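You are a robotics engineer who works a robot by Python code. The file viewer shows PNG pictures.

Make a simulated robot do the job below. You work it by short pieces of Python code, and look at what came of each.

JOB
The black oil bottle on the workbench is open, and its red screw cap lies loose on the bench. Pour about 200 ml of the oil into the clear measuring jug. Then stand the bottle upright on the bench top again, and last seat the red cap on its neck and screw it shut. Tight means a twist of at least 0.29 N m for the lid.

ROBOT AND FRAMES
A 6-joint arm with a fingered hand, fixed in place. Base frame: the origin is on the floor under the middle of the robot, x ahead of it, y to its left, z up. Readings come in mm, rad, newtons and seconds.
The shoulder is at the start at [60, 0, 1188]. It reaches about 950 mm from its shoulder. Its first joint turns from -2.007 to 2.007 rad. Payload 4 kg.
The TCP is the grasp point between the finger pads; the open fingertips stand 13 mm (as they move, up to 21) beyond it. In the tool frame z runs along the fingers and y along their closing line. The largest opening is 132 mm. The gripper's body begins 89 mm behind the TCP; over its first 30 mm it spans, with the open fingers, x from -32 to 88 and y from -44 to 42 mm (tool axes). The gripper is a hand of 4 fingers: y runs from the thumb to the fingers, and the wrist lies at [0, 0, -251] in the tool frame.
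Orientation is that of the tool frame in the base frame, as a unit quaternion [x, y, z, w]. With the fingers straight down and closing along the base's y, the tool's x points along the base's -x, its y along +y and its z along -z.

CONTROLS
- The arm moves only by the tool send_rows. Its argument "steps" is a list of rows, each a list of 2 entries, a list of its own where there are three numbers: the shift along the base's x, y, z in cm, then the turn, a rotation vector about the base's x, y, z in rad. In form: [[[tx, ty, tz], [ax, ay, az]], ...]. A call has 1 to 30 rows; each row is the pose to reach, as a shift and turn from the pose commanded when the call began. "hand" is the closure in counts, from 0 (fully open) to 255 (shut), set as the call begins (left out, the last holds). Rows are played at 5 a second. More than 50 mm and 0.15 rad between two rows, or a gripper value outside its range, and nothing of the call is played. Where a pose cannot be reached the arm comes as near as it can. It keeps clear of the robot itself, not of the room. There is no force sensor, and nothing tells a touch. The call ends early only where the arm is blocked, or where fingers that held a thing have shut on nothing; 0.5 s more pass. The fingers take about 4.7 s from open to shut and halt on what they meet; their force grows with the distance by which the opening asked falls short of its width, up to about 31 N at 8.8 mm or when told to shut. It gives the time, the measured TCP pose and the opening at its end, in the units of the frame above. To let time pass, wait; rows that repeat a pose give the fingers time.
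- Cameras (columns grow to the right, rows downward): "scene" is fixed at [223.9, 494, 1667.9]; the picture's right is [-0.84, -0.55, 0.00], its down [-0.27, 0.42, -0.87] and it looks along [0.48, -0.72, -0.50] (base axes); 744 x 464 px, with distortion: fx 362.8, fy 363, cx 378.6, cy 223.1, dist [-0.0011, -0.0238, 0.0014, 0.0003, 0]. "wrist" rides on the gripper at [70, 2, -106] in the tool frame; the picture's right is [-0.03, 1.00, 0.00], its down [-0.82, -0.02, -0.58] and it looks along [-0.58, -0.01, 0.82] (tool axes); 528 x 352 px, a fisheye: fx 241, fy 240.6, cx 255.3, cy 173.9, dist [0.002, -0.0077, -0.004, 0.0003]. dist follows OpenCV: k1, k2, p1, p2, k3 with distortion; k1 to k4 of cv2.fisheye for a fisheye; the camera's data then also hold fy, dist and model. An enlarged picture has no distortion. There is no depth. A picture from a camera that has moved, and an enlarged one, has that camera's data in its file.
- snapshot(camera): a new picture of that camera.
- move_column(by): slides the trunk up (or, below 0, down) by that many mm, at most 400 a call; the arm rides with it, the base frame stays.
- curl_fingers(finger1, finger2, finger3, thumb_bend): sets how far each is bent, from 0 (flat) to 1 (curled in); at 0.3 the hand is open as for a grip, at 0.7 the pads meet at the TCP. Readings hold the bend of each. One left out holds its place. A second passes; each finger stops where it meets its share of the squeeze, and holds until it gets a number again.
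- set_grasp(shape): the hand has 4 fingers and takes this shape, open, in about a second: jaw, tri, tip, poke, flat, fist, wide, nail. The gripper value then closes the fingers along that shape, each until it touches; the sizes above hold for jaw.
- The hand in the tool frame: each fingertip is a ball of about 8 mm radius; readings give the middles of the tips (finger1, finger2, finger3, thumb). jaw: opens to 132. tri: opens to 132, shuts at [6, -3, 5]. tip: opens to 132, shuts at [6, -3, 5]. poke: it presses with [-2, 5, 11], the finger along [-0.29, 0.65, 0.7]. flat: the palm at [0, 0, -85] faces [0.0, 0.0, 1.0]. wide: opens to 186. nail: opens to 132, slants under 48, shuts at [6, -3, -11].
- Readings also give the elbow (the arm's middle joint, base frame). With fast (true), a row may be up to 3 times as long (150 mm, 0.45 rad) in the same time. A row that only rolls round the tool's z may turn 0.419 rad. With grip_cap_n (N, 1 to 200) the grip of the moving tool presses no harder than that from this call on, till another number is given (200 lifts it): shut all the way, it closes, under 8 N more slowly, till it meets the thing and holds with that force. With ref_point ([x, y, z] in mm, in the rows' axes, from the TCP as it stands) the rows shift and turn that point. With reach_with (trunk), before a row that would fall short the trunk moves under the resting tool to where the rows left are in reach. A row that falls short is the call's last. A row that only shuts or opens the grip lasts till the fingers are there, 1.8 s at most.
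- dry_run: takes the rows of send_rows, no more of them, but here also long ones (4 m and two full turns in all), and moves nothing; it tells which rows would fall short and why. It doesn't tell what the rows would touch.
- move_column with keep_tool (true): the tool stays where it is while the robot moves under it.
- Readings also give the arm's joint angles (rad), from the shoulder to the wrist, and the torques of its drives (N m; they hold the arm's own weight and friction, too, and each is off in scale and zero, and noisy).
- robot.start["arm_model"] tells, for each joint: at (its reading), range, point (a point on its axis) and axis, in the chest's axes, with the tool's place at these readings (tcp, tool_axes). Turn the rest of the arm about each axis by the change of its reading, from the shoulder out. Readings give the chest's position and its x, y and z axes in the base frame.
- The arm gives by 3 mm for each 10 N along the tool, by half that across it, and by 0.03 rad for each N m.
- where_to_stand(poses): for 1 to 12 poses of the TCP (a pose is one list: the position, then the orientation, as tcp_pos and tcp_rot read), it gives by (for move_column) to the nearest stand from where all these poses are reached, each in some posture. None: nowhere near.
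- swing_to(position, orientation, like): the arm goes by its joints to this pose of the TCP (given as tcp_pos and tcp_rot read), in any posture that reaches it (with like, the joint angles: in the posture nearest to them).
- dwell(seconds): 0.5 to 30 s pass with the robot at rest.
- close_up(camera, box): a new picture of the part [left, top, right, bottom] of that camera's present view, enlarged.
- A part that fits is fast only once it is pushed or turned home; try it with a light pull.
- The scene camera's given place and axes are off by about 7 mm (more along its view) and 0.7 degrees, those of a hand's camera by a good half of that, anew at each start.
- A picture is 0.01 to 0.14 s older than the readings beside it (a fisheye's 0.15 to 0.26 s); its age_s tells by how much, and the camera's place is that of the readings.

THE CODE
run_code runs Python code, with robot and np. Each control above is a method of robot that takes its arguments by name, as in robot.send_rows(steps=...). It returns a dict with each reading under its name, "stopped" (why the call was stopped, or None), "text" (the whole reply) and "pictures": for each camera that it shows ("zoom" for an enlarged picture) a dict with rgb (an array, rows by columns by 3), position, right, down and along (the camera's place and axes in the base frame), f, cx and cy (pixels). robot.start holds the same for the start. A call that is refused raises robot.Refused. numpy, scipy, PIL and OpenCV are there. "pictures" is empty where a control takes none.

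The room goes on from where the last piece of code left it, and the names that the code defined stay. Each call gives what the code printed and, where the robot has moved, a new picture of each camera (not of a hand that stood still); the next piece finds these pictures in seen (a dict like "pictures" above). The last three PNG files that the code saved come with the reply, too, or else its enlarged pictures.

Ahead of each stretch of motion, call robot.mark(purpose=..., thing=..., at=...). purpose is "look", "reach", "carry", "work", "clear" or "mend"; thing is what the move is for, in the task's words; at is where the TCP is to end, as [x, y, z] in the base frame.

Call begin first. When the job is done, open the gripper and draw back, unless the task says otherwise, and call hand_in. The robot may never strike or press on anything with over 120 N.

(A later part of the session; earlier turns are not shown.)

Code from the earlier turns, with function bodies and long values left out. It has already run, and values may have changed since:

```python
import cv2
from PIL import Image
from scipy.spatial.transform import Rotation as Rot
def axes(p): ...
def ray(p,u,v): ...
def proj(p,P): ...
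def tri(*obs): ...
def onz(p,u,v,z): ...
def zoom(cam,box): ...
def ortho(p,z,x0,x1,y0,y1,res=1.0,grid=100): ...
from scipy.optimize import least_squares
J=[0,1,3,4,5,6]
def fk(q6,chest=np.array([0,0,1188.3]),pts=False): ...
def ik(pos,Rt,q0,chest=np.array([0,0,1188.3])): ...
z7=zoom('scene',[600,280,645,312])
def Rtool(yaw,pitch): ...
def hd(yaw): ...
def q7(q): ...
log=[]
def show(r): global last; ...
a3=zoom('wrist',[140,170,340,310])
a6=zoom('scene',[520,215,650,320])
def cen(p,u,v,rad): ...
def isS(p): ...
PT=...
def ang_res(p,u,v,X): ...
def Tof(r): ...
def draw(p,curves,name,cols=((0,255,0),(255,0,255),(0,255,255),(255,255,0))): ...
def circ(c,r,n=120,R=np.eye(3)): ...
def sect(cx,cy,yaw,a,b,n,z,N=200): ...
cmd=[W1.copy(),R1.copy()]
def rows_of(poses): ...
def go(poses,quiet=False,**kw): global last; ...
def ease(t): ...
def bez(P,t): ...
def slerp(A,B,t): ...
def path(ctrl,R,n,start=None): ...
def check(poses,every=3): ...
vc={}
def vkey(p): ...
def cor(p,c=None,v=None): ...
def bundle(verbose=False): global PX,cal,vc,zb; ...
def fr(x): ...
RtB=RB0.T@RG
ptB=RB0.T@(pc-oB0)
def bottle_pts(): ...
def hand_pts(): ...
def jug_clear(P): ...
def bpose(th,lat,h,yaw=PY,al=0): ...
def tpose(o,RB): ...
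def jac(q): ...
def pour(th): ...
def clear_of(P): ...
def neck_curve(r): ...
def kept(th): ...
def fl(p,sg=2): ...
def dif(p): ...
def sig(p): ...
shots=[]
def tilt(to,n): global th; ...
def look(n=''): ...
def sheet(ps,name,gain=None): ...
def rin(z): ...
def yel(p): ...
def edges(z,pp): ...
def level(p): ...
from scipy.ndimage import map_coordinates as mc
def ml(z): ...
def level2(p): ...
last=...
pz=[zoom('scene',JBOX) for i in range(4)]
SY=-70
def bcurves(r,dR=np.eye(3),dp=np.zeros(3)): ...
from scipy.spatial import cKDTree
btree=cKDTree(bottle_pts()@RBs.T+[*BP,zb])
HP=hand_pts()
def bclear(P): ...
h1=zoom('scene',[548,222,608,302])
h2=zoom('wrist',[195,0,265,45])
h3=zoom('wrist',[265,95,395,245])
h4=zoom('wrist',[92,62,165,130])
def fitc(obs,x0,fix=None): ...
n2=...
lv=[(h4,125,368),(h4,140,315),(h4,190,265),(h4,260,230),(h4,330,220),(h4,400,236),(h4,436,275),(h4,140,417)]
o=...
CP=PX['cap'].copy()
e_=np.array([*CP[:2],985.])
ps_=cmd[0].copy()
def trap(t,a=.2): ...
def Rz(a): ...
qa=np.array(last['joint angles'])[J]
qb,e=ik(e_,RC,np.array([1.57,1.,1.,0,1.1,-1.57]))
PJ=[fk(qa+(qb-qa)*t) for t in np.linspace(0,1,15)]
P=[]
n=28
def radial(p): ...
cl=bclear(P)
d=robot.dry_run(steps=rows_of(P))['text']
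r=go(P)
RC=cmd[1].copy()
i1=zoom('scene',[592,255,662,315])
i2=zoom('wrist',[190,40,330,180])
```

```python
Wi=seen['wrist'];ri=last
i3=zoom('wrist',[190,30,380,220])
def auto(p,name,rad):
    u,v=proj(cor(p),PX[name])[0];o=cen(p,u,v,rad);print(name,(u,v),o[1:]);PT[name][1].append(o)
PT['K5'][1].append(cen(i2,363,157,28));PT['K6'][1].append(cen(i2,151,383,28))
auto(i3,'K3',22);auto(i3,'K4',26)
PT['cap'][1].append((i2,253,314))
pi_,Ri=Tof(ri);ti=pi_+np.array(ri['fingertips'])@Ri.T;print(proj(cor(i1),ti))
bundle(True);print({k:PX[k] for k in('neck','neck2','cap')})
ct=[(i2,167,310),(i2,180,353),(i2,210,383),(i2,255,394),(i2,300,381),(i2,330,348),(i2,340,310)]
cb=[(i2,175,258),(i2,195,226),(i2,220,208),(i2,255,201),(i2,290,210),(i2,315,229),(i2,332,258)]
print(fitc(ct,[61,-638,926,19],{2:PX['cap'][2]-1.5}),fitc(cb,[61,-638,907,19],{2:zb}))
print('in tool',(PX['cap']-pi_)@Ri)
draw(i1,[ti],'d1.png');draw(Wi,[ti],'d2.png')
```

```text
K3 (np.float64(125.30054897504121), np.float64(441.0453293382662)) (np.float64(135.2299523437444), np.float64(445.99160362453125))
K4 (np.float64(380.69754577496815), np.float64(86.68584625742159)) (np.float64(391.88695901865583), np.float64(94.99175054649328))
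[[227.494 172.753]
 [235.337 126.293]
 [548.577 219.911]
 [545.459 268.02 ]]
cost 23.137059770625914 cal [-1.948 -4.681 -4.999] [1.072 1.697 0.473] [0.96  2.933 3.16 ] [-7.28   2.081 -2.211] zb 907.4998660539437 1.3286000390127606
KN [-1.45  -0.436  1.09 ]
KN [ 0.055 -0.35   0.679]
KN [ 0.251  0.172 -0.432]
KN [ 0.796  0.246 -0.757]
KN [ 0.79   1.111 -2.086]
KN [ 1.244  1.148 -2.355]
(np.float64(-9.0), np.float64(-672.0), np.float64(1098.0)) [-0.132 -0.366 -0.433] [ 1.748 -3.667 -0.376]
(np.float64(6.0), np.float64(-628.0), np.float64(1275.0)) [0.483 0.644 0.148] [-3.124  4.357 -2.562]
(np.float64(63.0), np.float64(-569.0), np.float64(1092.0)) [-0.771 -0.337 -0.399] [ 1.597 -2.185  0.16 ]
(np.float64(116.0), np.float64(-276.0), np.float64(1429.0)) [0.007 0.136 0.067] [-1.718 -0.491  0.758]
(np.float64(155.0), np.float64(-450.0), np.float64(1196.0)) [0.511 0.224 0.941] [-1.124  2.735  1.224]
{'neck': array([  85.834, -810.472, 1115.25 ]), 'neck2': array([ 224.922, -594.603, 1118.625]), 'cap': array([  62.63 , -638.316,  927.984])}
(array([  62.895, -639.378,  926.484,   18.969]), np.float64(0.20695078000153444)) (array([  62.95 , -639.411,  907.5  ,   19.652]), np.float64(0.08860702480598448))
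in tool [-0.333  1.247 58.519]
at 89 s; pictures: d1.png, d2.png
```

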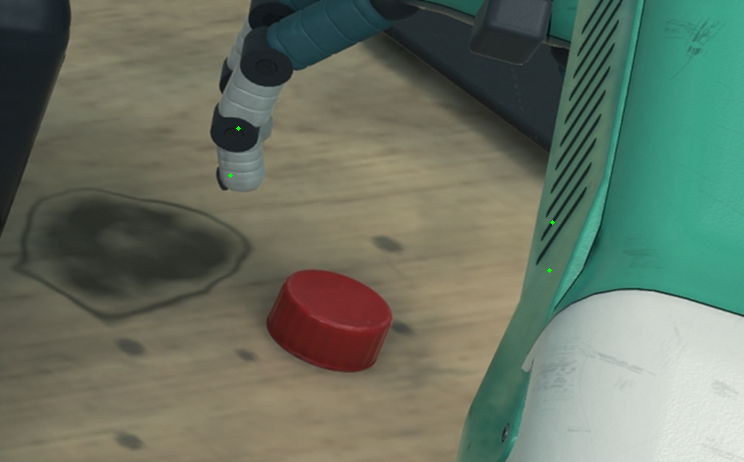

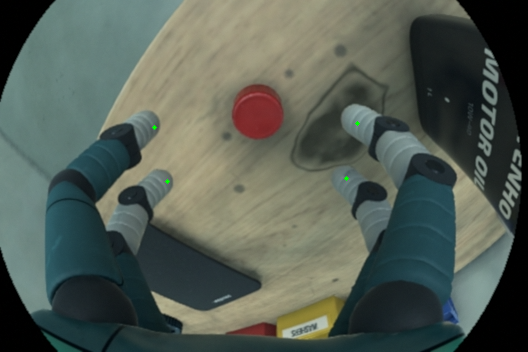

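```python
e_=np.array([65.,-639.3,925.])
r=go(path([e_+[0,0,25],e_],RC,8),hand=150);print(r['fingertips'])
k1=zoom('scene',[595,265,655,315]);k2=zoom('wrist',[165,70,345,230])
```

```text
t 91.3 stop None pos [65.7, -639.2, 924.7] rot [0.707, 0.707, 0.0, 0.001] open 53.1 
 q [1.562, 1.145, 0.0, 1.026, 0.002, 0.967, -1.562] 
 tau [-0.19, -20.02, 0.39, -3.76, -0.02, -0.08, -0.14] chest [1.2, 0.5, 1187.4]
 err [ 0.7  0.1 -0.3] [-0.001 -0.001 -0.001]
[[17.5, 34.3, 5.2], [-18.7, 35.0, 4.9], [-18.3, -34.5, 5.3], [17.8, -35.0, 6.4]]
at 91 s; pictures: scene, wrist, 117_zoom.png, 118_zoom.png
```

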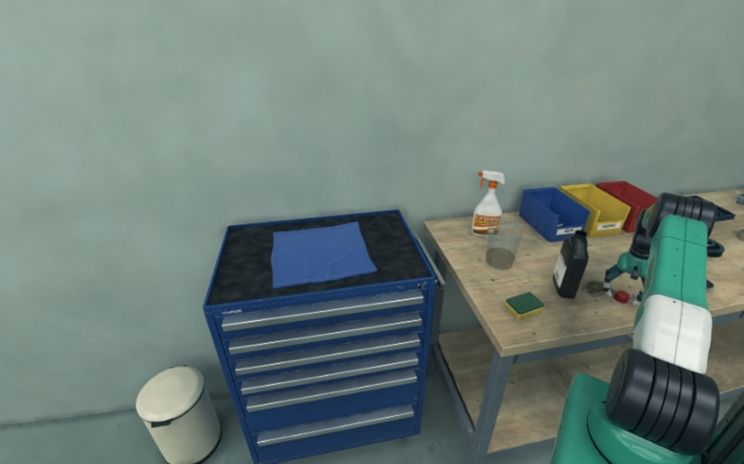

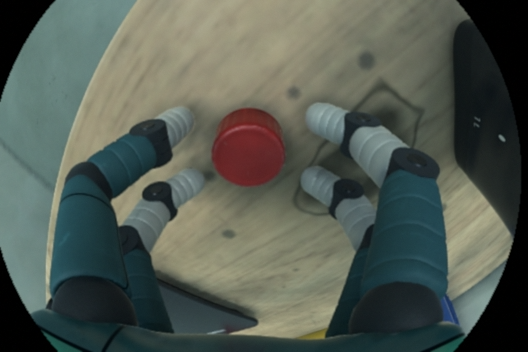

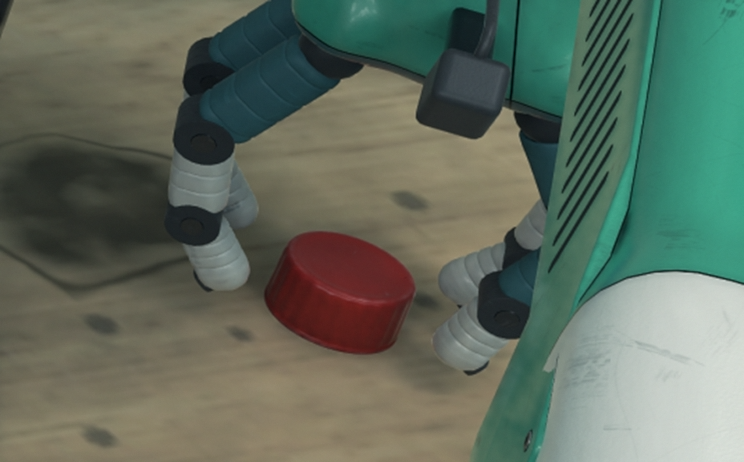

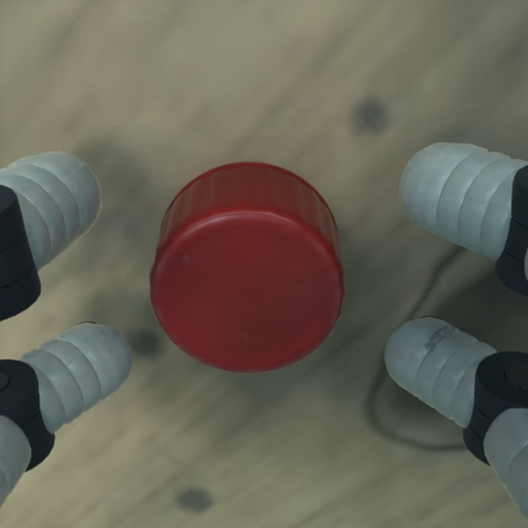

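```python
rk=last;pk,Rk=Tof(rk)
tp=[tri((cor(k2),*a),(cor(k1),*b)) for a,b in[((440,183),(225,266)),((420,353),(234,207)),((96,358),(463,283)),((62,192),(458,345))]]
for t in tp: print(t,(t[0]-pk)@Rk)
ctp=tri((cor(k2),247,292),(cor(k1),351,267));print(ctp,np.mean([t[0] for t in tp],0))
print(fitc([(k2,150,290),(k2,165,335),(k2,200,362),(k2,247,372),(k2,295,361),(k2,330,331),(k2,344,290)],[61,-638,926,19],{3:18.97}))
print(fitc([(k2,161,225),(k2,185,188),(k2,215,168),(k2,250,162),(k2,290,171),(k2,318,192),(k2,337,228)],[61,-638,907,19],{3:19.65}))
```

```text
(array([  97.836, -616.001,  927.639]), [0.5, 0.5]) [23.195 32.14  -2.927]
(array([  98.262, -651.539,  928.492]), [0.1, 0.1]) [-12.345  32.567  -3.728]
(array([  30.625, -654.018,  925.089]), [0.6, 0.6]) [-14.818 -35.074  -0.418]
(array([  31.248, -616.948,  925.454]), [0.7, 0.7]) [ 22.251 -34.451  -0.834]
(array([  63.525, -634.857,  930.553]), [0.3, 0.3]) [  64.493 -634.626  926.669]
(array([  63.375, -639.391,  925.062,   18.97 ]), np.float64(0.20027046095570356))
(array([  63.711, -638.904,  906.24 ,   19.65 ]), np.float64(0.2841186893758696))
at 91 s; pictures: none, as the robot has not moved
```

```python
e_=np.array([64.2,-639.3,921.])
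r=go([(e_,RC)]*8,hand=255,grip_cap_n=12);print(r['fingertips'],r['bend'])
k3=zoom('scene',[595,265,655,315]);k4=zoom('wrist',[165,70,345,230])
```

```text
t 93.4 stop None pos [65.7, -639.4, 919.3] rot [0.707, 0.707, 0.0, 0.001] open 16.6 
 q [1.562, 1.152, 0.0, 1.026, 0.002, 0.962, -1.562] 
 tau [-0.15, -19.64, 0.46, -4.03, -0.01, -0.02, -0.14] chest [1.2, 0.5, 1187.4]
 err [ 1.5 -0.1 -1.7] [-0.001 -0.001 -0.001]
[[18.3, 15.2, 3.9], [-18.3, 19.9, 4.8], [-18.8, -18.4, 5.2], [18.8, -11.3, 5.3]] [0.66, 0.63, 0.64, 0.67]
at 93 s; pictures: scene, wrist, 121_zoom.png, 122_zoom.png
```

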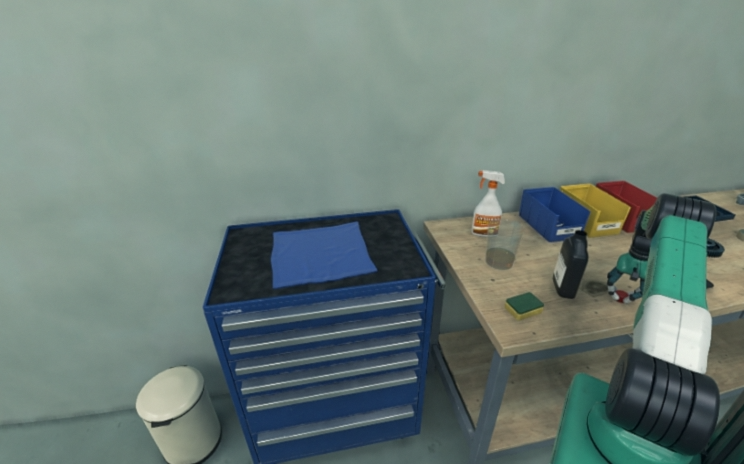

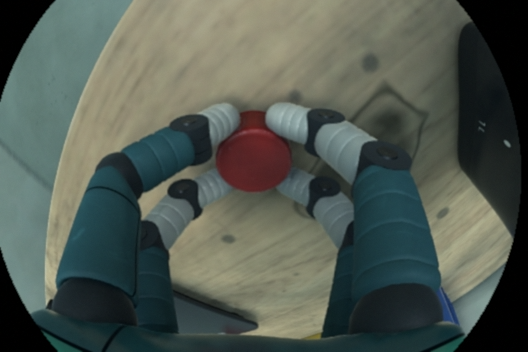

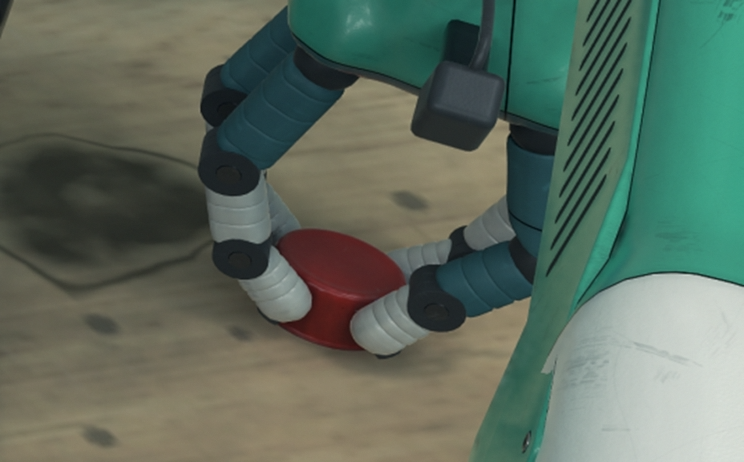

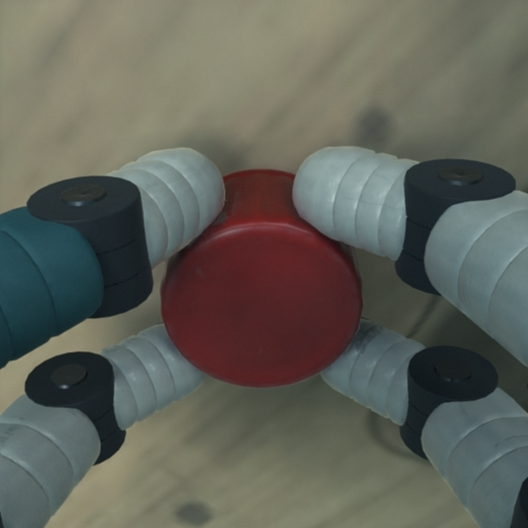

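```python
r=go([(e_,RC)]*3,hand=255,grip_cap_n=200);print(r['fingertips'],r['bend'])
k5=zoom('scene',[595,265,655,315]);k6=zoom('wrist',[165,70,345,230])
```

```text
t 94.6 stop None pos [65.6, -639.5, 919.4] rot [0.707, 0.707, 0.0, 0.001] open 14.1 
 q [1.562, 1.152, 0.0, 1.026, 0.002, 0.962, -1.562] 
 tau [-0.11, -19.7, 0.39, -4.12, 0.0, -0.02, -0.13] chest [1.2, 0.5, 1187.4]
 err [ 1.4 -0.2 -1.6] [-0.001 -0.001 -0.001]
[[18.6, 12.9, 3.9], [-18.3, 19.0, 5.0], [-18.2, -17.1, 3.0], [20.3, -6.0, 3.1]] [0.67, 0.64, 0.65, 0.69]
at 95 s; pictures: scene, wrist, 125_zoom.png, 126_zoom.png
```

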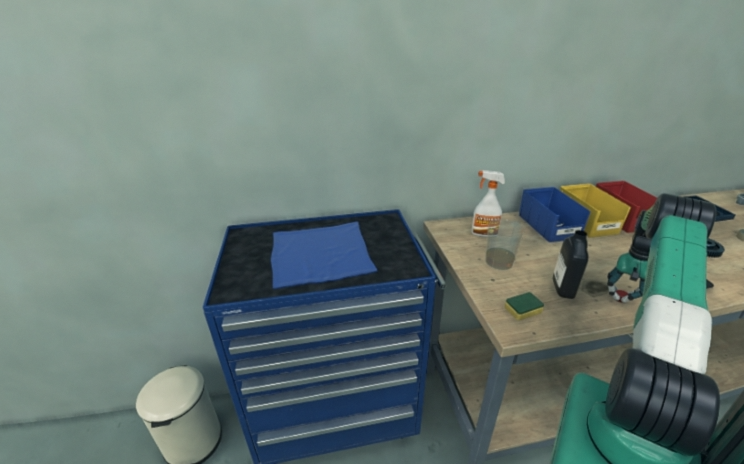

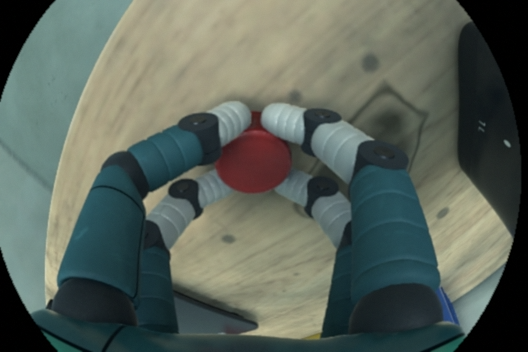

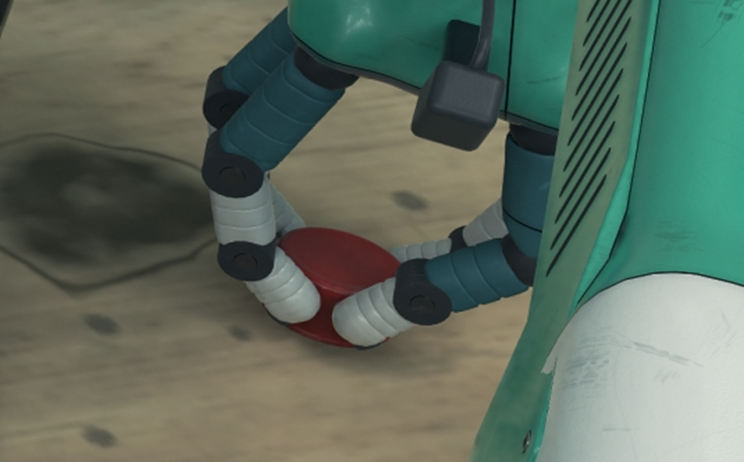

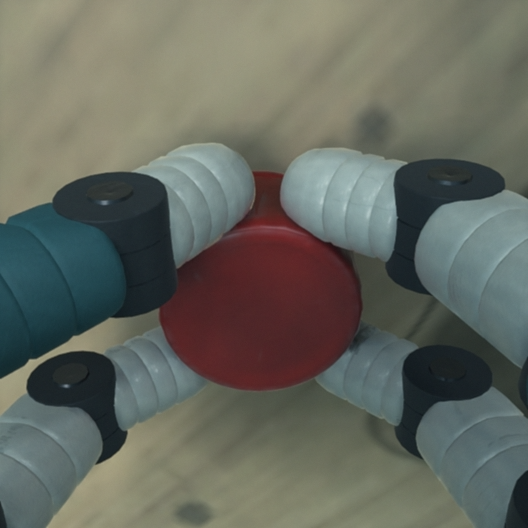

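```python
rk2=last
NK=np.array([225.3,-595.3,1117.]);capT_=np.array([-3,1,0.])
RN=Rtool(182,90);e2=NK+[0,0,12+24]-RN@capT_
ps_=cmd[0].copy();P=[];n=20
for i in range(1,n+1):
    t=ease(i/n);P.append((bez([ps_,ps_+[0,0,200],ps_+[25,5,262],e2+[-25,-6,22],e2],t),slerp(RC,RN,ease(np.clip((i/n-.15)/.85,0,1)))))
check(P)
cl=[round(btree.query(np.vstack([HP,circ([-3,1,12],20)])@R.T+p)[0].min()) for p,R in P];print(cl)
d=robot.dry_run(steps=rows_of(P))['text'];print(d);assert 'every row' in d and min(cl)>15
robot.mark(purpose='carry',thing='red screw cap',at=(e2-[0,0,30]).tolist())
r=go(P);print(r['fingertips'])
m1=zoom('scene',[560,205,610,255]);m2=zoom('wrist',[165,70,345,230])
```

```text
0 [  64.208 -639.298  926.757] [ 1.564  1.142  1.025 -0.     0.975 -1.565] 0.0
3 [  66.058 -638.886  995.549] [ 1.561  1.042  1.008 -0.     1.092 -1.578] 0.0
6 [  79.894 -635.43  1086.679] [ 1.539  0.942  0.913 -0.     1.286 -1.765] 0.0
9 [ 116.743 -625.52  1147.25 ] [ 1.48   0.887  0.828 -0.     1.427 -2.074] 0.0
12 [ 168.025 -611.248 1166.04 ] [ 1.396  0.854  0.835 -0.     1.453 -2.41 ] 0.0
15 [ 207.263 -600.352 1160.99 ] [ 1.33   0.843  0.874 -0.     1.425 -2.711] 0.0
18 [ 221.586 -596.586 1153.633] [ 1.306  0.844  0.896 -0.     1.402 -2.896] 0.0
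19 [ 222.337 -596.404 1153.   ] [ 1.305  0.844  0.898 -0.     1.4   -2.911] 0.0
max step [np.float64(31.40281107932947), 0.14141590862836387]
[59, 60, 60, 59, 58, 59, 61, 59, 52, 50, 45, 38, 36, 35, 35, 33, 31, 28, 27, 26]
every row is in reach
fingertips at the last pose, as now bent (base frame): [[204.0, -584.0, 1149.0], [240.0, -577.0, 1148.0], [241.0, -613.0, 1149.0], [203.0, -603.0, 1150.0]]
t 99.1 stop None pos [222.6, -595.0, 1154.7] rot [-0.018, 1.0, 0.002, 0.002] open 13.5 
 q [1.306, 0.845, 0.0, 0.899, 0.003, 1.401, -2.913] 
 tau [0.09, -17.58, 0.52, -4.87, 0.03, 0.03, -0.16] chest [1.1, 0.4, 1187.4]
 err [0.263 1.404 1.7  ] [ 0.004 -0.004  0.001]
[[18.6, 12.9, 3.9], [-18.3, 19.0, 5.0], [-18.2, -17.1, 3.0], [20.3, -6.0, 3.1]]
at 99 s; pictures: scene, wrist, 130_zoom.png, 131_zoom.png
```

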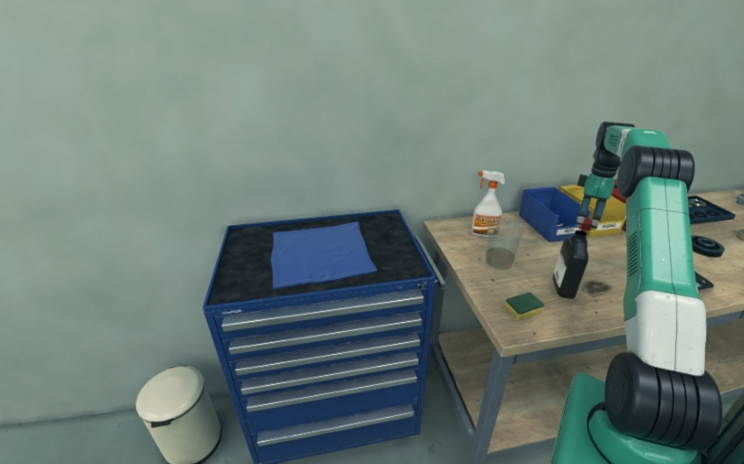

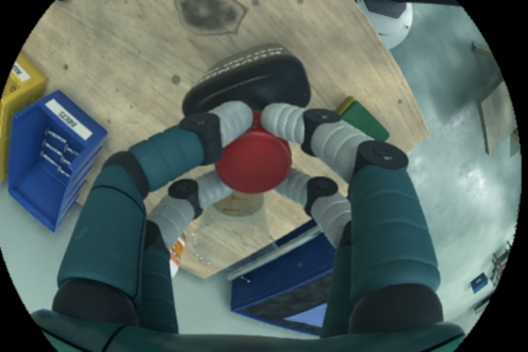

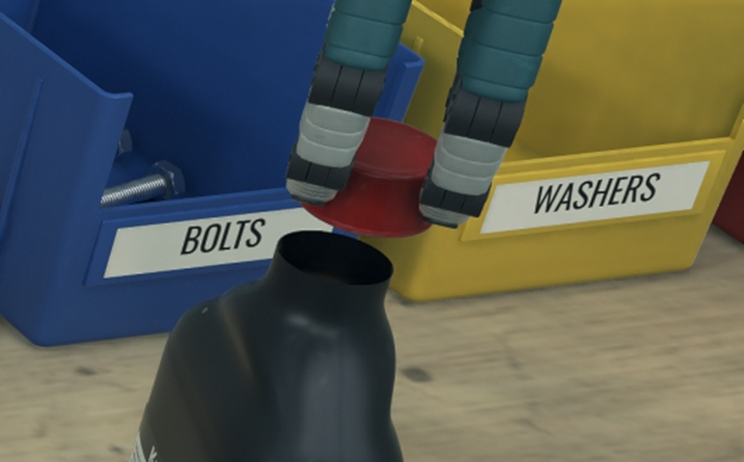

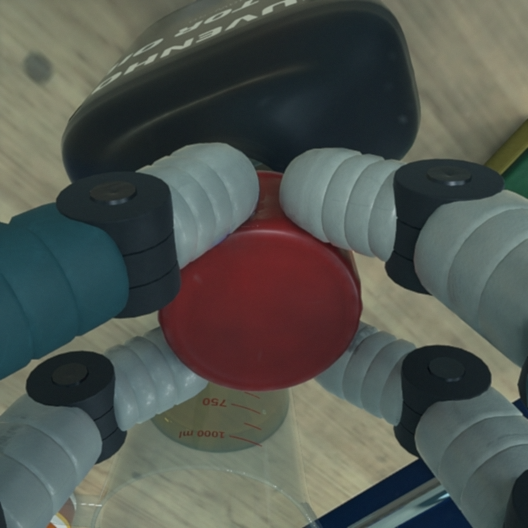

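```python
Wm=seen['wrist'];rm=last;pm,Rm=Tof(rm)
m3=zoom('wrist',[165,10,330,150]);m4=zoom('wrist',[240,90,280,130]);m5=zoom('scene',[548,222,608,302])
def bright(p,g=.55):
    q=dict(p);q['rgb']=(255*(p['rgb']/255.)**g).astype(np.uint8);return q
cv=[sect(*NK[:2],SY,59,29.5,4,zb+3),sect(*NK[:2],SY,59,29.5,4,zb+140),circ(NK,16.8)]
draw(bright(m3),cv,'d1.png');draw(bright(m4),[circ(NK,16.8,400)],'d2.png');draw(bright(m5),cv,'d3.png')
```

```text
at 99 s; pictures: d1.png, d2.png, d3.png
```

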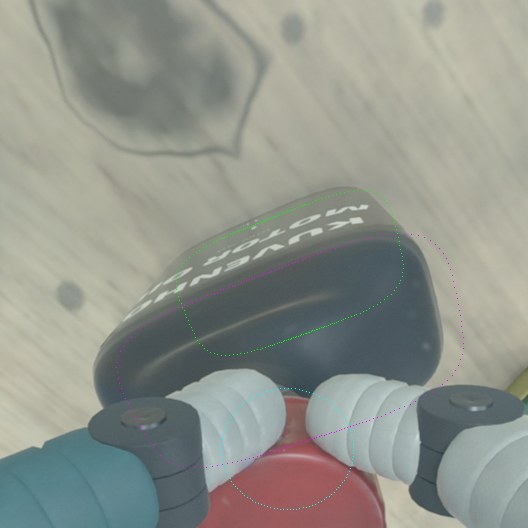

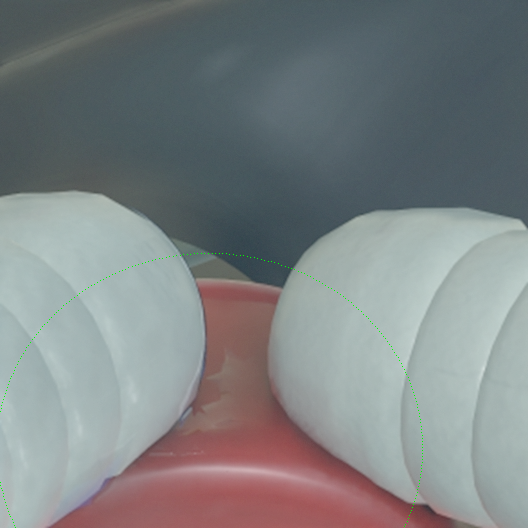

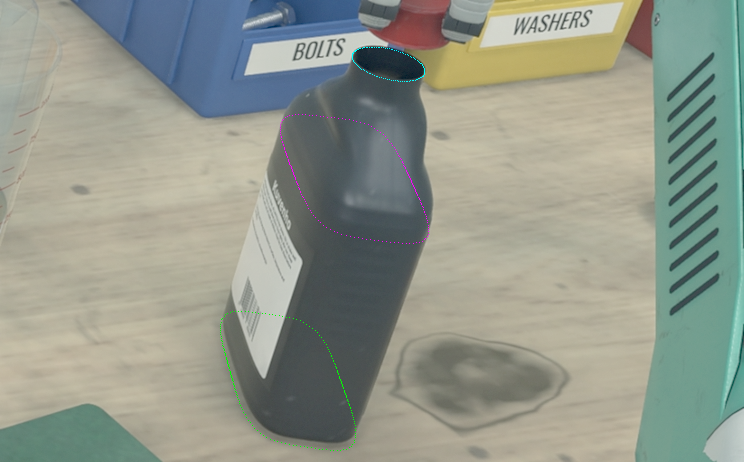

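```python
PT['K4'][1].append(cen(m3,292,28,22));PT['K1'][1].append(cen(m3,69,296,22));PT['K10'][1].append((m3,433,13));PT['ST'][1].append((m3,240,158))
PT['M1000'][1].append((m2,262,445));PT['M750'][1].append((m2,261,412))
bundle(True);print({k:PX[k] for k in('neck','neck2','cap')})
arc=[(m4,175,238),(m4,195,246),(m4,216,257),(m4,235,269),(m4,249,280)]
nsc=[(m1,276,246),(m1,286,234),(m1,310,230),(m1,360,240),(m1,385,255),(m1,393,269),(m1,382,282),(m1,355,285),(m1,315,276),(m1,287,261)]
print('arc+scene',fitc(arc+nsc,[226,-602,1115,16.8]))
print('scene @h',fitc(nsc,[226,-602,1115,16.8],{2:PX['neck'][2]}))
print('h2',fitc(n2,[226,-602,1115,16.8],{2:PX['neck'][2]}))
N_,_=fitc(arc+nsc,[226,-602,1115,16.8])
ctw=[(m2,160,315),(m2,175,350),(m2,210,379),(m2,260,390),(m2,310,378),(m2,345,350),(m2,361,310)]
print('cap top wrist',fitc(ctw,[226,-595,1160,19],{3:18.97}))
cbs=[(m1,305,209),(m1,325,222),(m1,355,233),(m1,385,237),(m1,412,235),(m1,430,226)]
zc=pm[2]-(rk2['tcp_pos'][2]-zb)
print('cap bottom scene',fitc(cbs,[226,-595,zc,19.65],{2:zc,3:19.65}))
cv=[sect(*N_[:2],SY,59,29.5,4,zb+3),sect(*N_[:2],SY,59,29.5,4,zb+140),circ(N_[:3],N_[3])]
draw(bright(m3),cv,'d1.png');draw(bright(m4),[circ(N_[:3],N_[3],400)],'d2.png');draw(bright(m5),cv,'d3.png')
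```

```text
cost 27.184995470458023 cal [-1.842 -5.014 -5.107] [0.798 1.478 0.934] [1.713 2.94  4.514] [-7.802  1.413 -1.32 ] zb 906.2460980766596 1.1823682339101032
KN [-1.508 -0.424  1.074]
KN [ 0.008 -0.34   0.661]
KN [-0.061  0.218 -0.464]
KN [ 0.486  0.286 -0.783]
KN [ 0.411  1.183 -2.146]
KN [ 0.874  1.213 -2.41 ]
(np.float64(-9.0), np.float64(-672.0), np.float64(1098.0)) [-0.048 -0.349 -0.37 ] [ 1.716 -3.229 -0.662]
(np.float64(6.0), np.float64(-628.0), np.float64(1275.0)) [0.525 0.489 0.096] [-2.438  4.838 -2.69 ]
(np.float64(63.0), np.float64(-569.0), np.float64(1092.0)) [-1.188 -0.286 -0.237] [ 1.377 -3.277 -0.165]
(np.float64(116.0), np.float64(-276.0), np.float64(1429.0)) [-0.26   0.063  0.003] [-1.058 -2.217  0.166]
(np.float64(152.0), np.float64(-596.0), np.float64(1260.0)) [0.648 0.463 0.033] [-2.262  2.141  2.334]
(np.float64(155.0), np.float64(-450.0), np.float64(1196.0)) [ 0.499 -0.08   0.936] [-0.144  2.252  0.541]
{'neck': array([  85.654, -811.759, 1114.146]), 'neck2': array([ 224.985, -596.313, 1117.331]), 'cap': array([  62.633, -639.383,  926.817])}
arc+scene (array([ 225.106, -602.955, 1113.569,   16.919]), np.float64(0.3597251029918134))
scene @h (array([ 225.039, -601.809, 1114.146,   16.934]), np.float64(0.2541875609796769))
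h2 (array([ 228.169, -602.948, 1114.146,   17.4  ]), np.float64(0.2533198836938837))
cap top wrist (array([ 223.427, -593.633, 1159.435,   18.97 ]), np.float64(0.12559959013945843))
cap bottom scene (array([ 222.291, -587.376, 1141.546,   19.649]), np.float64(0.43238351469234004))
at 99 s; pictures: d1.png, d2.png, d3.png
```

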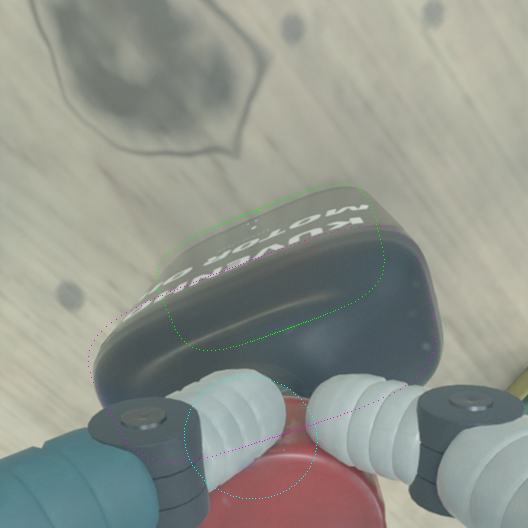

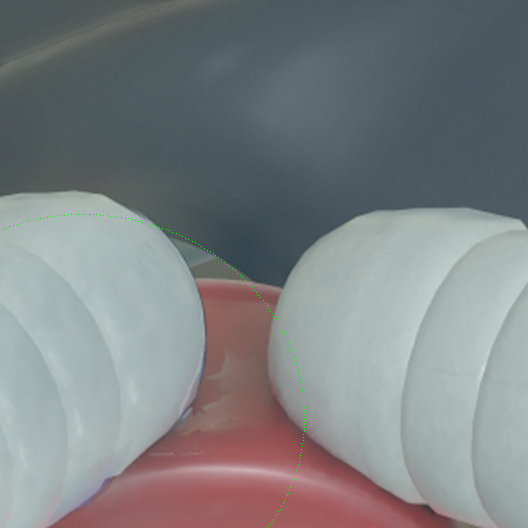

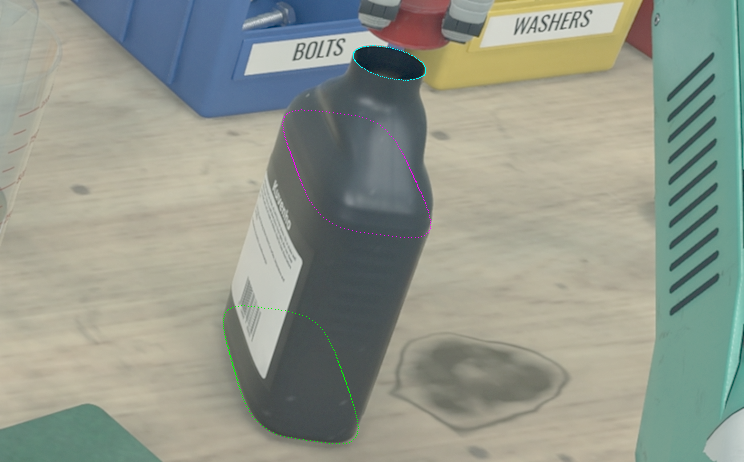

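```python
e3=np.array([225.,-603.5,1134.5])
r=go(path([e3+[0,0,10],e3],RN,6));print(r['fingertips'])
n1=zoom('scene',[560,205,610,255]);n3=zoom('wrist',[165,10,330,150])
pn,Rn=Tof(r);N_[:2]=[225.1,-602.4]
cv=[sect(*N_[:2],SY,59,29.5,4,zb+3),sect(*N_[:2],SY,59,29.5,4,zb+140),circ(N_[:3],N_[3])]
vc[vkey(n3)]=vc[vkey(m3)]
draw(bright(n3),cv,'d1.png');draw(bright(n1,.75),[circ([*N_[:2],pn[2]-16.2],19.65),circ(N_[:3],N_[3])],'d2.png')
```

```text
t 100.5 stop None pos [223.9, -602.9, 1141.5] rot [-0.017, 1.0, -0.001, 0.005] open 13.6 
 q [1.307, 0.876, 0.0, 0.878, 0.009, 1.384, -2.916] 
 tau [0.58, -12.24, 0.42, -2.3, -0.27, -0.19, -0.15] chest [-0.8, 0.7, 1188.5]
 err [-1.1  0.6  7. ] [-0.002 -0.01  -0.001]
[[18.6, 12.9, 3.9], [-18.3, 19.0, 5.0], [-18.2, -17.1, 3.0], [20.3, -6.0, 3.1]]
at 100 s; pictures: scene, wrist, d1.png, d2.png
```

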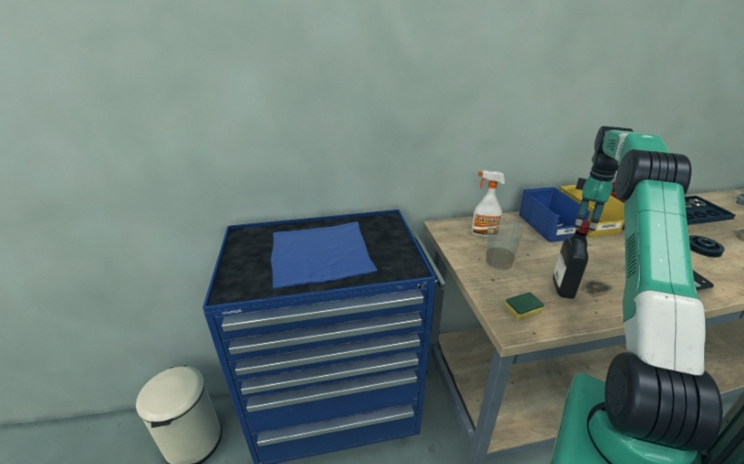

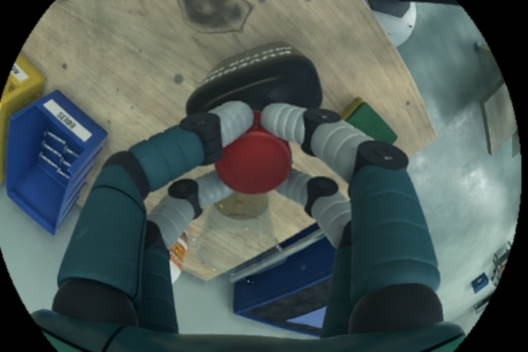

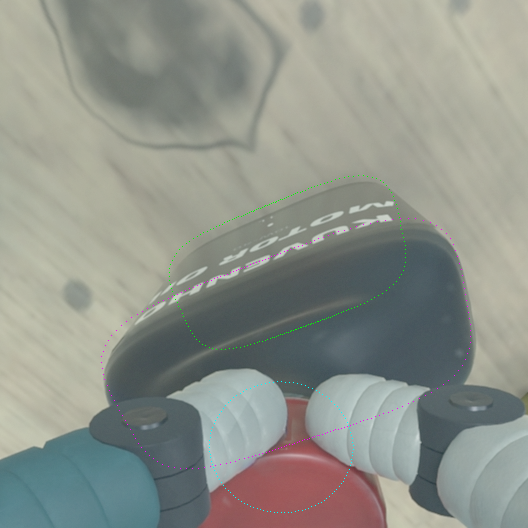

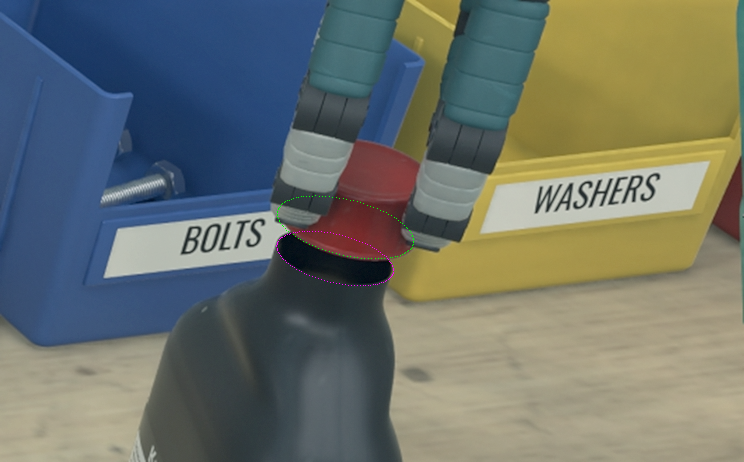

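```python
n4=zoom('scene',[574,217,596,241]);n5=zoom('wrist',[238,92,278,132]);n6=zoom('wrist',[205,100,305,200])
Image.fromarray(bright(n4,.7)['rgb']).save('d1.png');draw(bright(n5),[circ(N_[:3],N_[3],400)],'d2.png')
pp=[x for x in shots if abs(x[1]-83.2)<.01][-1][2]
Image.fromarray(cv2.resize(bright(pp,.7)['rgb'][25:165,360:520],None,fx=5,fy=5,interpolation=cv2.INTER_CUBIC)).save('d3.png')
```

```text
at 100 s; pictures: d1.png, d2.png, d3.png
```

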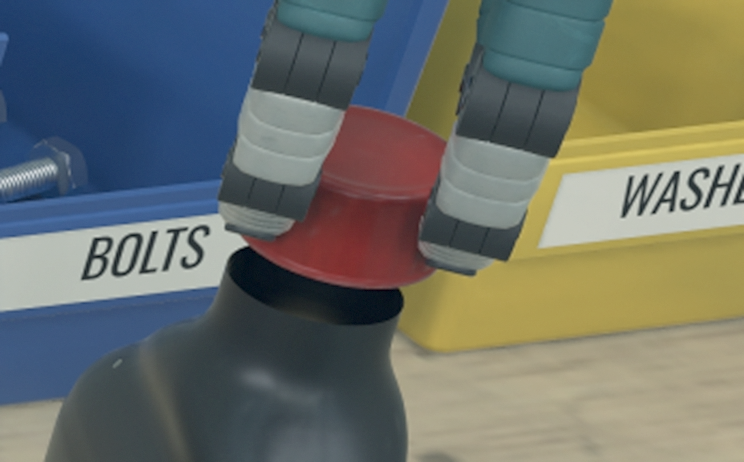

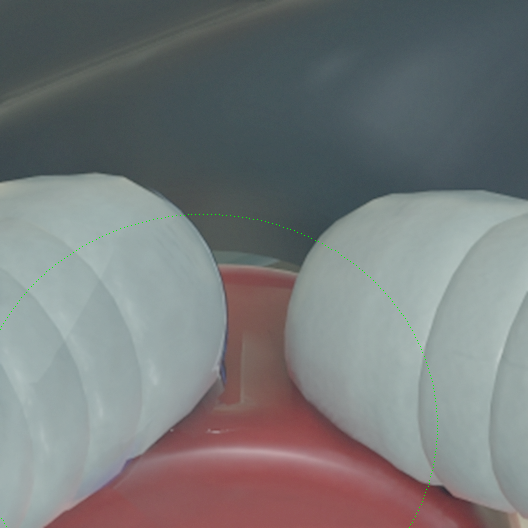

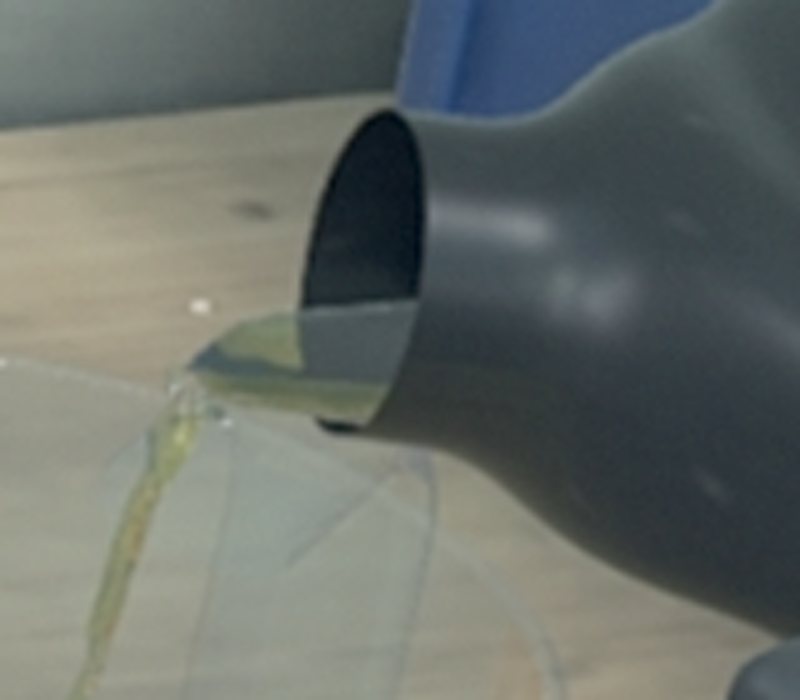

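```python
def subedge(p,pts,chan,half=6):
    im=cv2.GaussianBlur(chan(p['rgb'].astype(np.float32)),(0,0),1.2);out=[]
    for u,v in pts:
        vs=np.arange(v-half,v+half+.01,.25);g_=np.abs(np.gradient(mc(im,[vs,np.full_like(vs,u)],order=3)));out.append((p,u,float(vs[g_.argmax()])))
    return out
red=lambda a:a[...,0]-a[...,1];lum=lambda a:a.mean(2)
cb4=subedge(n4,[(255,250),(270,260),(285,269),(300,275),(320,282),(340,286),(360,288),(380,289),(395,288),(415,283),(428,277)],red)
ct4=subedge(n4,[(355,106),(370,108),(385,112),(400,117),(420,125),(435,134)],red)
nk4=subedge(n4,[(232,277),(245,292),(270,307),(300,318),(330,324),(360,325),(385,321),(398,313)],lum)+[(n4,226,264),(n4,404,300),(n4,238,249)]
print([round(x[2],1) for x in cb4],[round(x[2],1) for x in ct4])
arc5=subedge(n5,[(222,251),(235,251),(250,253),(265,255),(280,259),(293,263)],lum,4)
Nn,e=fitc(arc5+nk4,[226,-602,1114,16.9]);print('neck both',Nn,e)
print('neck scene',fitc(nk4,[226,-602,1114,16.9],{2:1113.8}),'neck wrist',fitc(arc5,[226,-602,1114,16.9],{2:1113.8,3:16.9}))
print('cap bottom scene',fitc(cb4,[225,-602,1125,19.65],{1:-602.4,3:19.65}),'cap top scene',fitc(ct4,[225,-602,1144,19],{1:-602.4,3:18.5}))
Image.fromarray(bright(n6,.7)['rgb']).save('d1.png')
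m2n=dict(m2);m2n.update({k:n5[k] for k in('position','right','down','along')})
print('cap top wrist',fitc([(m2n,u,v) for _,u,v in ctw],[226,-595,1160,19],{3:18.97}))
print('cap bottom wrist',fitc([(n5,224,265),(n5,250,266),(n5,275,269),(n5,297,274)],[226,-602,1127,19.65],{2:1127.3,3:19.65}))
for nm,o in(('K1',cen(n3,78,294,22)),('K4',(n3,312,16)),('ST',(n3,255,151))): print(nm,onz(cor(n3),o[1],o[2],zb)-PX[nm])
```

```text
[249.8, 260.0, 267.5, 273.5, 279.8, 284.2, 287.2, 288.0, 286.5, 281.2, 275.2] [105.0, 108.0, 111.8, 116.2, 126.2, 133.8]
neck both [ 225.502 -595.231 1117.897   16.709] 1.109707116601827
neck scene (array([ 225.369, -603.372, 1113.8  ,   16.958]), np.float64(1.12929299938469)) neck wrist (array([ 227.577, -601.789, 1113.8  ,   16.9  ]), np.float64(0.04241991086218633))
cap bottom scene (array([ 224.598, -602.4  , 1125.187,   19.649]), np.float64(0.5197308454434264)) cap top scene (array([ 225.28 , -602.4  , 1147.713,   18.5  ]), np.float64(0.2921156786343069))
cap top wrist (array([ 226.598, -600.846, 1146.882,   18.97 ]), np.float64(0.1439530612591433))
cap bottom wrist (array([ 226.016, -601.127, 1127.3  ,   19.65 ]), np.float64(0.01864472780664883))
K1 [ 1.432 -0.505 -0.003]
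K4 [ 1.291 -0.612  0.031]
ST [ 1.461  0.168 -0.077]
at 100 s; pictures: d1.png
```

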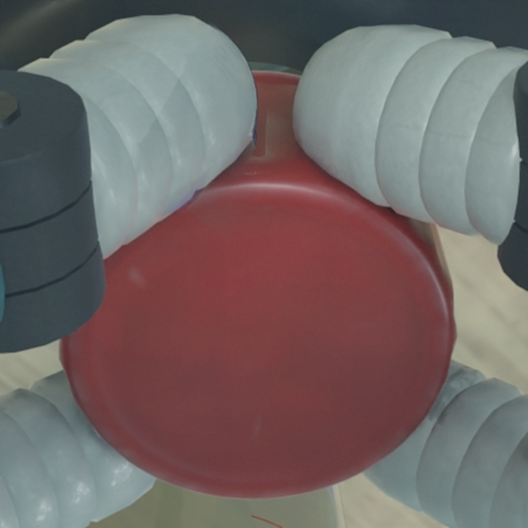

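```python
robot.mark(purpose='carry',thing='red screw cap',at=[225.2,-604.2,1133.])
e4=np.array([225.2,-604.3,1142.5])
r=go([(e4-[0,0,2],RN),(e4,RN),(e4,RN),(e4-[0,0,2],RN),(e4-[0,0,4],RN),(e4-[0,0,6],RN)]);print(r['fingertips'])
o4=zoom('scene',[574,217,596,241]);o6=zoom('wrist',[205,100,305,200])
Image.fromarray(bright(o4,.7)['rgb']).save('d1.png');Image.fromarray(bright(o6,.7)['rgb']).save('d2.png')
```

```text
t 101.9 stop None pos [224.0, -604.5, 1142.4] rot [-0.018, 1.0, 0.0, 0.001] open 13.7 
 q [1.306, 0.881, 0.0, 0.86, 0.002, 1.398, -2.911] 
 tau [0.1, -13.02, 0.48, -2.66, -0.06, 0.22, -0.2] chest [-0.2, 1.1, 1188.3]
 err [-1.2 -0.2  5.9] [ 0.    -0.002  0.001]
[[18.6, 12.9, 3.9], [-17.7, 19.3, 4.5], [-18.2, -17.1, 3.0], [20.3, -6.0, 3.1]]
at 102 s; pictures: scene, wrist, d1.png, d2.png
```

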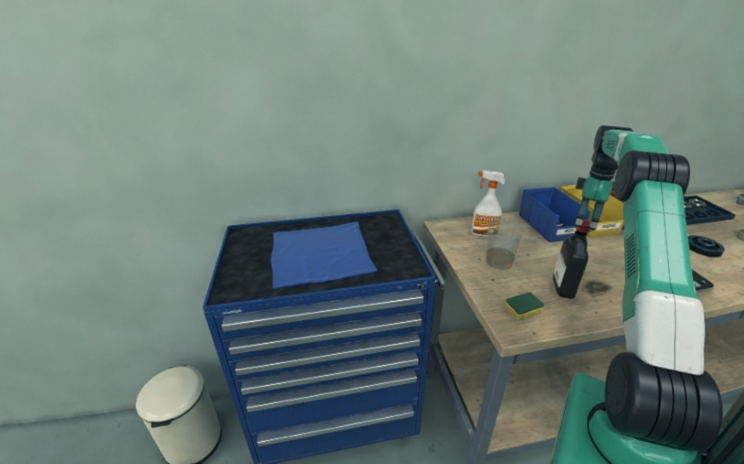

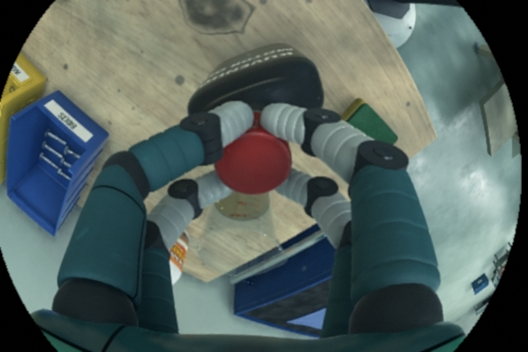

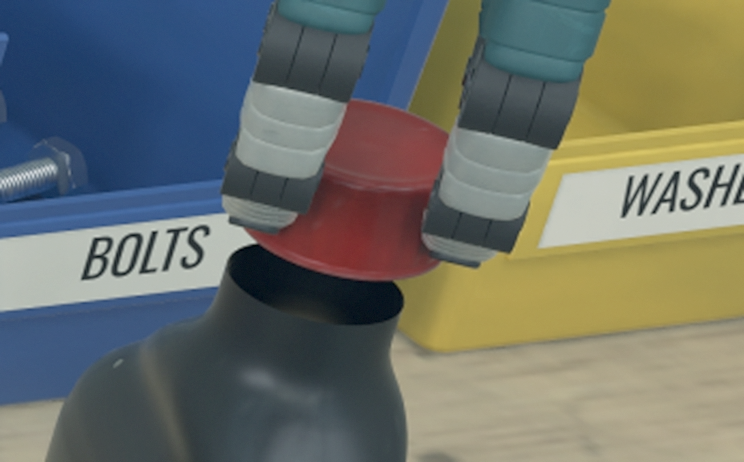

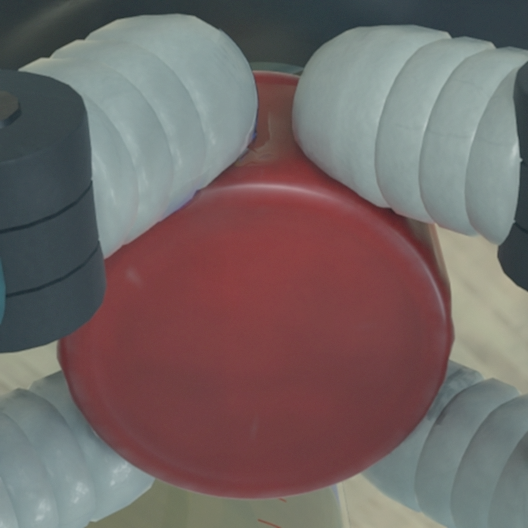

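```python
o5=zoom('wrist',[243,97,273,127]);ro=last
rr_=[l for l in log if abs(l['time']-58.2)<.05][0]
pq=[x for x in shots if abs(x[1]-83.2)<.01][0][2]
p_,R_=Tof(rr_);RB_=R_@RtB.T
rimobs=[(360+u/5,25+v/5) for u,v in[(385,109),(410,125),(426,200),(418,295),(385,395),(345,433),(320,425),(301,320),(318,215),(350,140)]]
def fr(x):
    Rr=Rot.from_rotvec(RB_[:,0]*x[2]+RB_[:,1]*x[3]).as_matrix()@RB_;c=p_+RB_@([0,x[0],207.5+x[1]]-ptB)
    return c,Rr
def ff(x):
    c,Rr=fr(x);uv=proj(cor(pp),circ(c,x[4],2000,Rr));return cKDTree(uv).query(rimobs)[0]
o=least_squares(ff,[3,-5,0,0,16.9],diff_step=None,x_scale=[1,1,.01,.01,1],jac='3-point');print(o.x,o.fun)
c,Rr=fr(o.x)
big=dict(pp);big['rgb']=cv2.resize(bright(pp,.7)['rgb'][25:165,360:520],None,fx=5,fy=5,interpolation=cv2.INTER_CUBIC);big['f']=pp['f']*5;big['cx']=(pp['cx']-360)*5;big['cy']=(pp['cy']-25)*5
draw(big,[circ(c,o.x[4],300,Rr),circ(c+Rr[:,2]*13,15,300,Rr),circ(c+Rr[:,2]*18,15,300,Rr)],'d1.png')
Image.fromarray(bright(o5,.6)['rgb']).save('d2.png')
cb4=subedge(o4,[(258,242),(272,252),(287,261),(302,267),(322,274),(342,278),(362,280),(382,281),(397,280),(417,275),(430,269)],lambda a:a[...,0]-.5*a[...,1])
ct4=subedge(o4,[(358,100),(372,102),(387,106),(402,111),(422,119),(437,128)],red)
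print(fitc(cb4,[225,-602,1125,19.65],{1:-603.4,3:19.65}),fitc(ct4,[225,-602,1144,19],{1:-603.4,3:18.5}))
cbk=subedge(k1,[(285,326),(300,336),(320,346),(340,351),(360,354),(375,353),(388,347)],red);ctk=subedge(k1,[(315,231),(330,232),(350,236),(370,243),(390,256)],red)
print('bench',fitc(cbk,[63,-639,907,19.65],{1:-639,3:19.65}),fitc(ctk,[63,-639,927,19],{1:-639,3:18.5}))
```

```text
[ 1.263 -6.912 -0.014  0.004 16.736] [0.107 0.076 0.106 0.044 0.244 0.246 0.157 0.017 0.043 0.101]
(array([ 224.194, -603.4  , 1126.417,   19.649]), np.float64(1.9278849529520876)) (array([ 224.601, -603.4  , 1148.791,   18.5  ]), np.float64(0.2292342534606604))
bench (array([  62.97 , -639.   ,  906.726,   19.65 ]), np.float64(0.18715605925074996)) (array([  62.867, -639.   ,  927.18 ,   18.5  ]), np.float64(0.11264698205739165))
at 102 s; pictures: d1.png, d2.png
```

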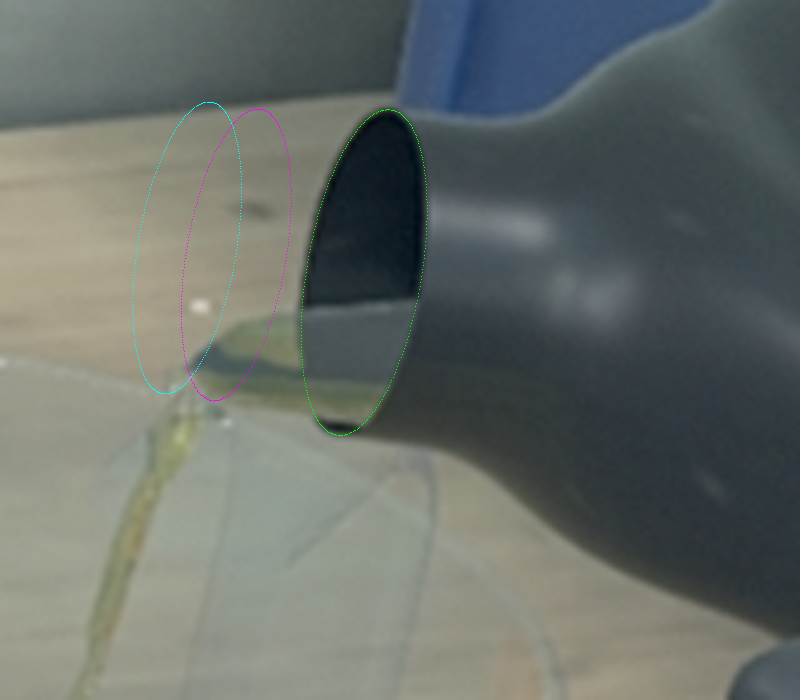

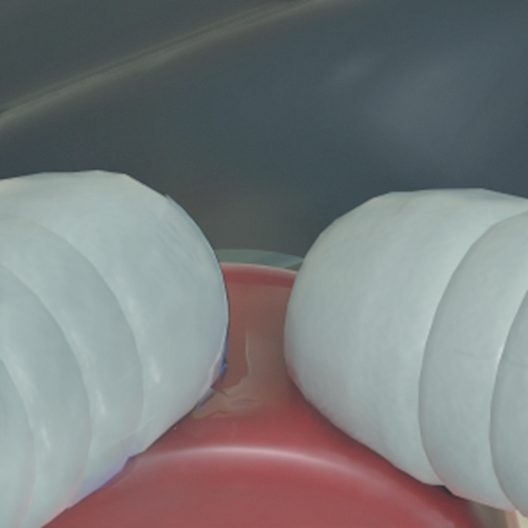

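```python
def meas(tag=''):
    p=zoom('scene',[574,217,596,241]);w=zoom('wrist',[243,97,273,127]);pn,Rn=Tof(last);vc[vkey(w)]=vc[vkey(m3)]
    dv=-(pn[2]-1142.4)*4.9+(pn[1]+604.5)*2.2;du=-(pn[0]-224)*5.3+(pn[2]-1142.4)*1.7
    ct=subedge(p,[(u+du,v+dv+du*.27) for u,v in[(360,100),(372,102),(387,106),(402,111),(422,119),(434,126)]],red)
    cb=subedge(p,[(u+du,v+dv+du*.27) for u,v in[(272,252),(287,261),(302,267),(322,274),(342,278),(362,280),(382,281),(412,277),(422,273),(430,269)]],red)
    print('scene cap',fitc(cb,[225,-602,1125,19.65],{1:pn[1]+1,3:19.65}),fitc(ct,[225,-602,1144,19],{1:pn[1]+1,3:18.5}))
    Image.fromarray(bright(p,.7)['rgb']).save('d1.png');Image.fromarray(bright(w,.6)['rgb']).save('d2.png');return p,w
e5=np.array([226.6,-603.2,1144.])
r=go([(np.array([225.2,-604.3,1141.5]),RN),(e5,RN),(e5,RN)]);q4_,q5_=meas()
```

```text
t 102.7 stop None pos [225.9, -602.6, 1144.3] rot [-0.018, 1.0, 0.001, 0.001] open 13.7 
 q [1.304, 0.88, 0.0, 0.855, 0.0, 1.408, -2.909] 
 tau [-0.5, -18.38, 0.46, -4.52, -0.14, -0.1, -0.09] chest [0.1, 0.6, 1188.1]
 err [-0.7  0.6  0.3] [ 0.002 -0.002  0.001]
scene cap (array([ 225.715, -601.6  , 1129.065,   19.649]), np.float64(0.37038423307640045)) (array([ 225.462, -601.6  , 1151.578,   18.5  ]), np.float64(0.2984073307390531))
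at 103 s; pictures: scene, wrist, d1.png, d2.png
```

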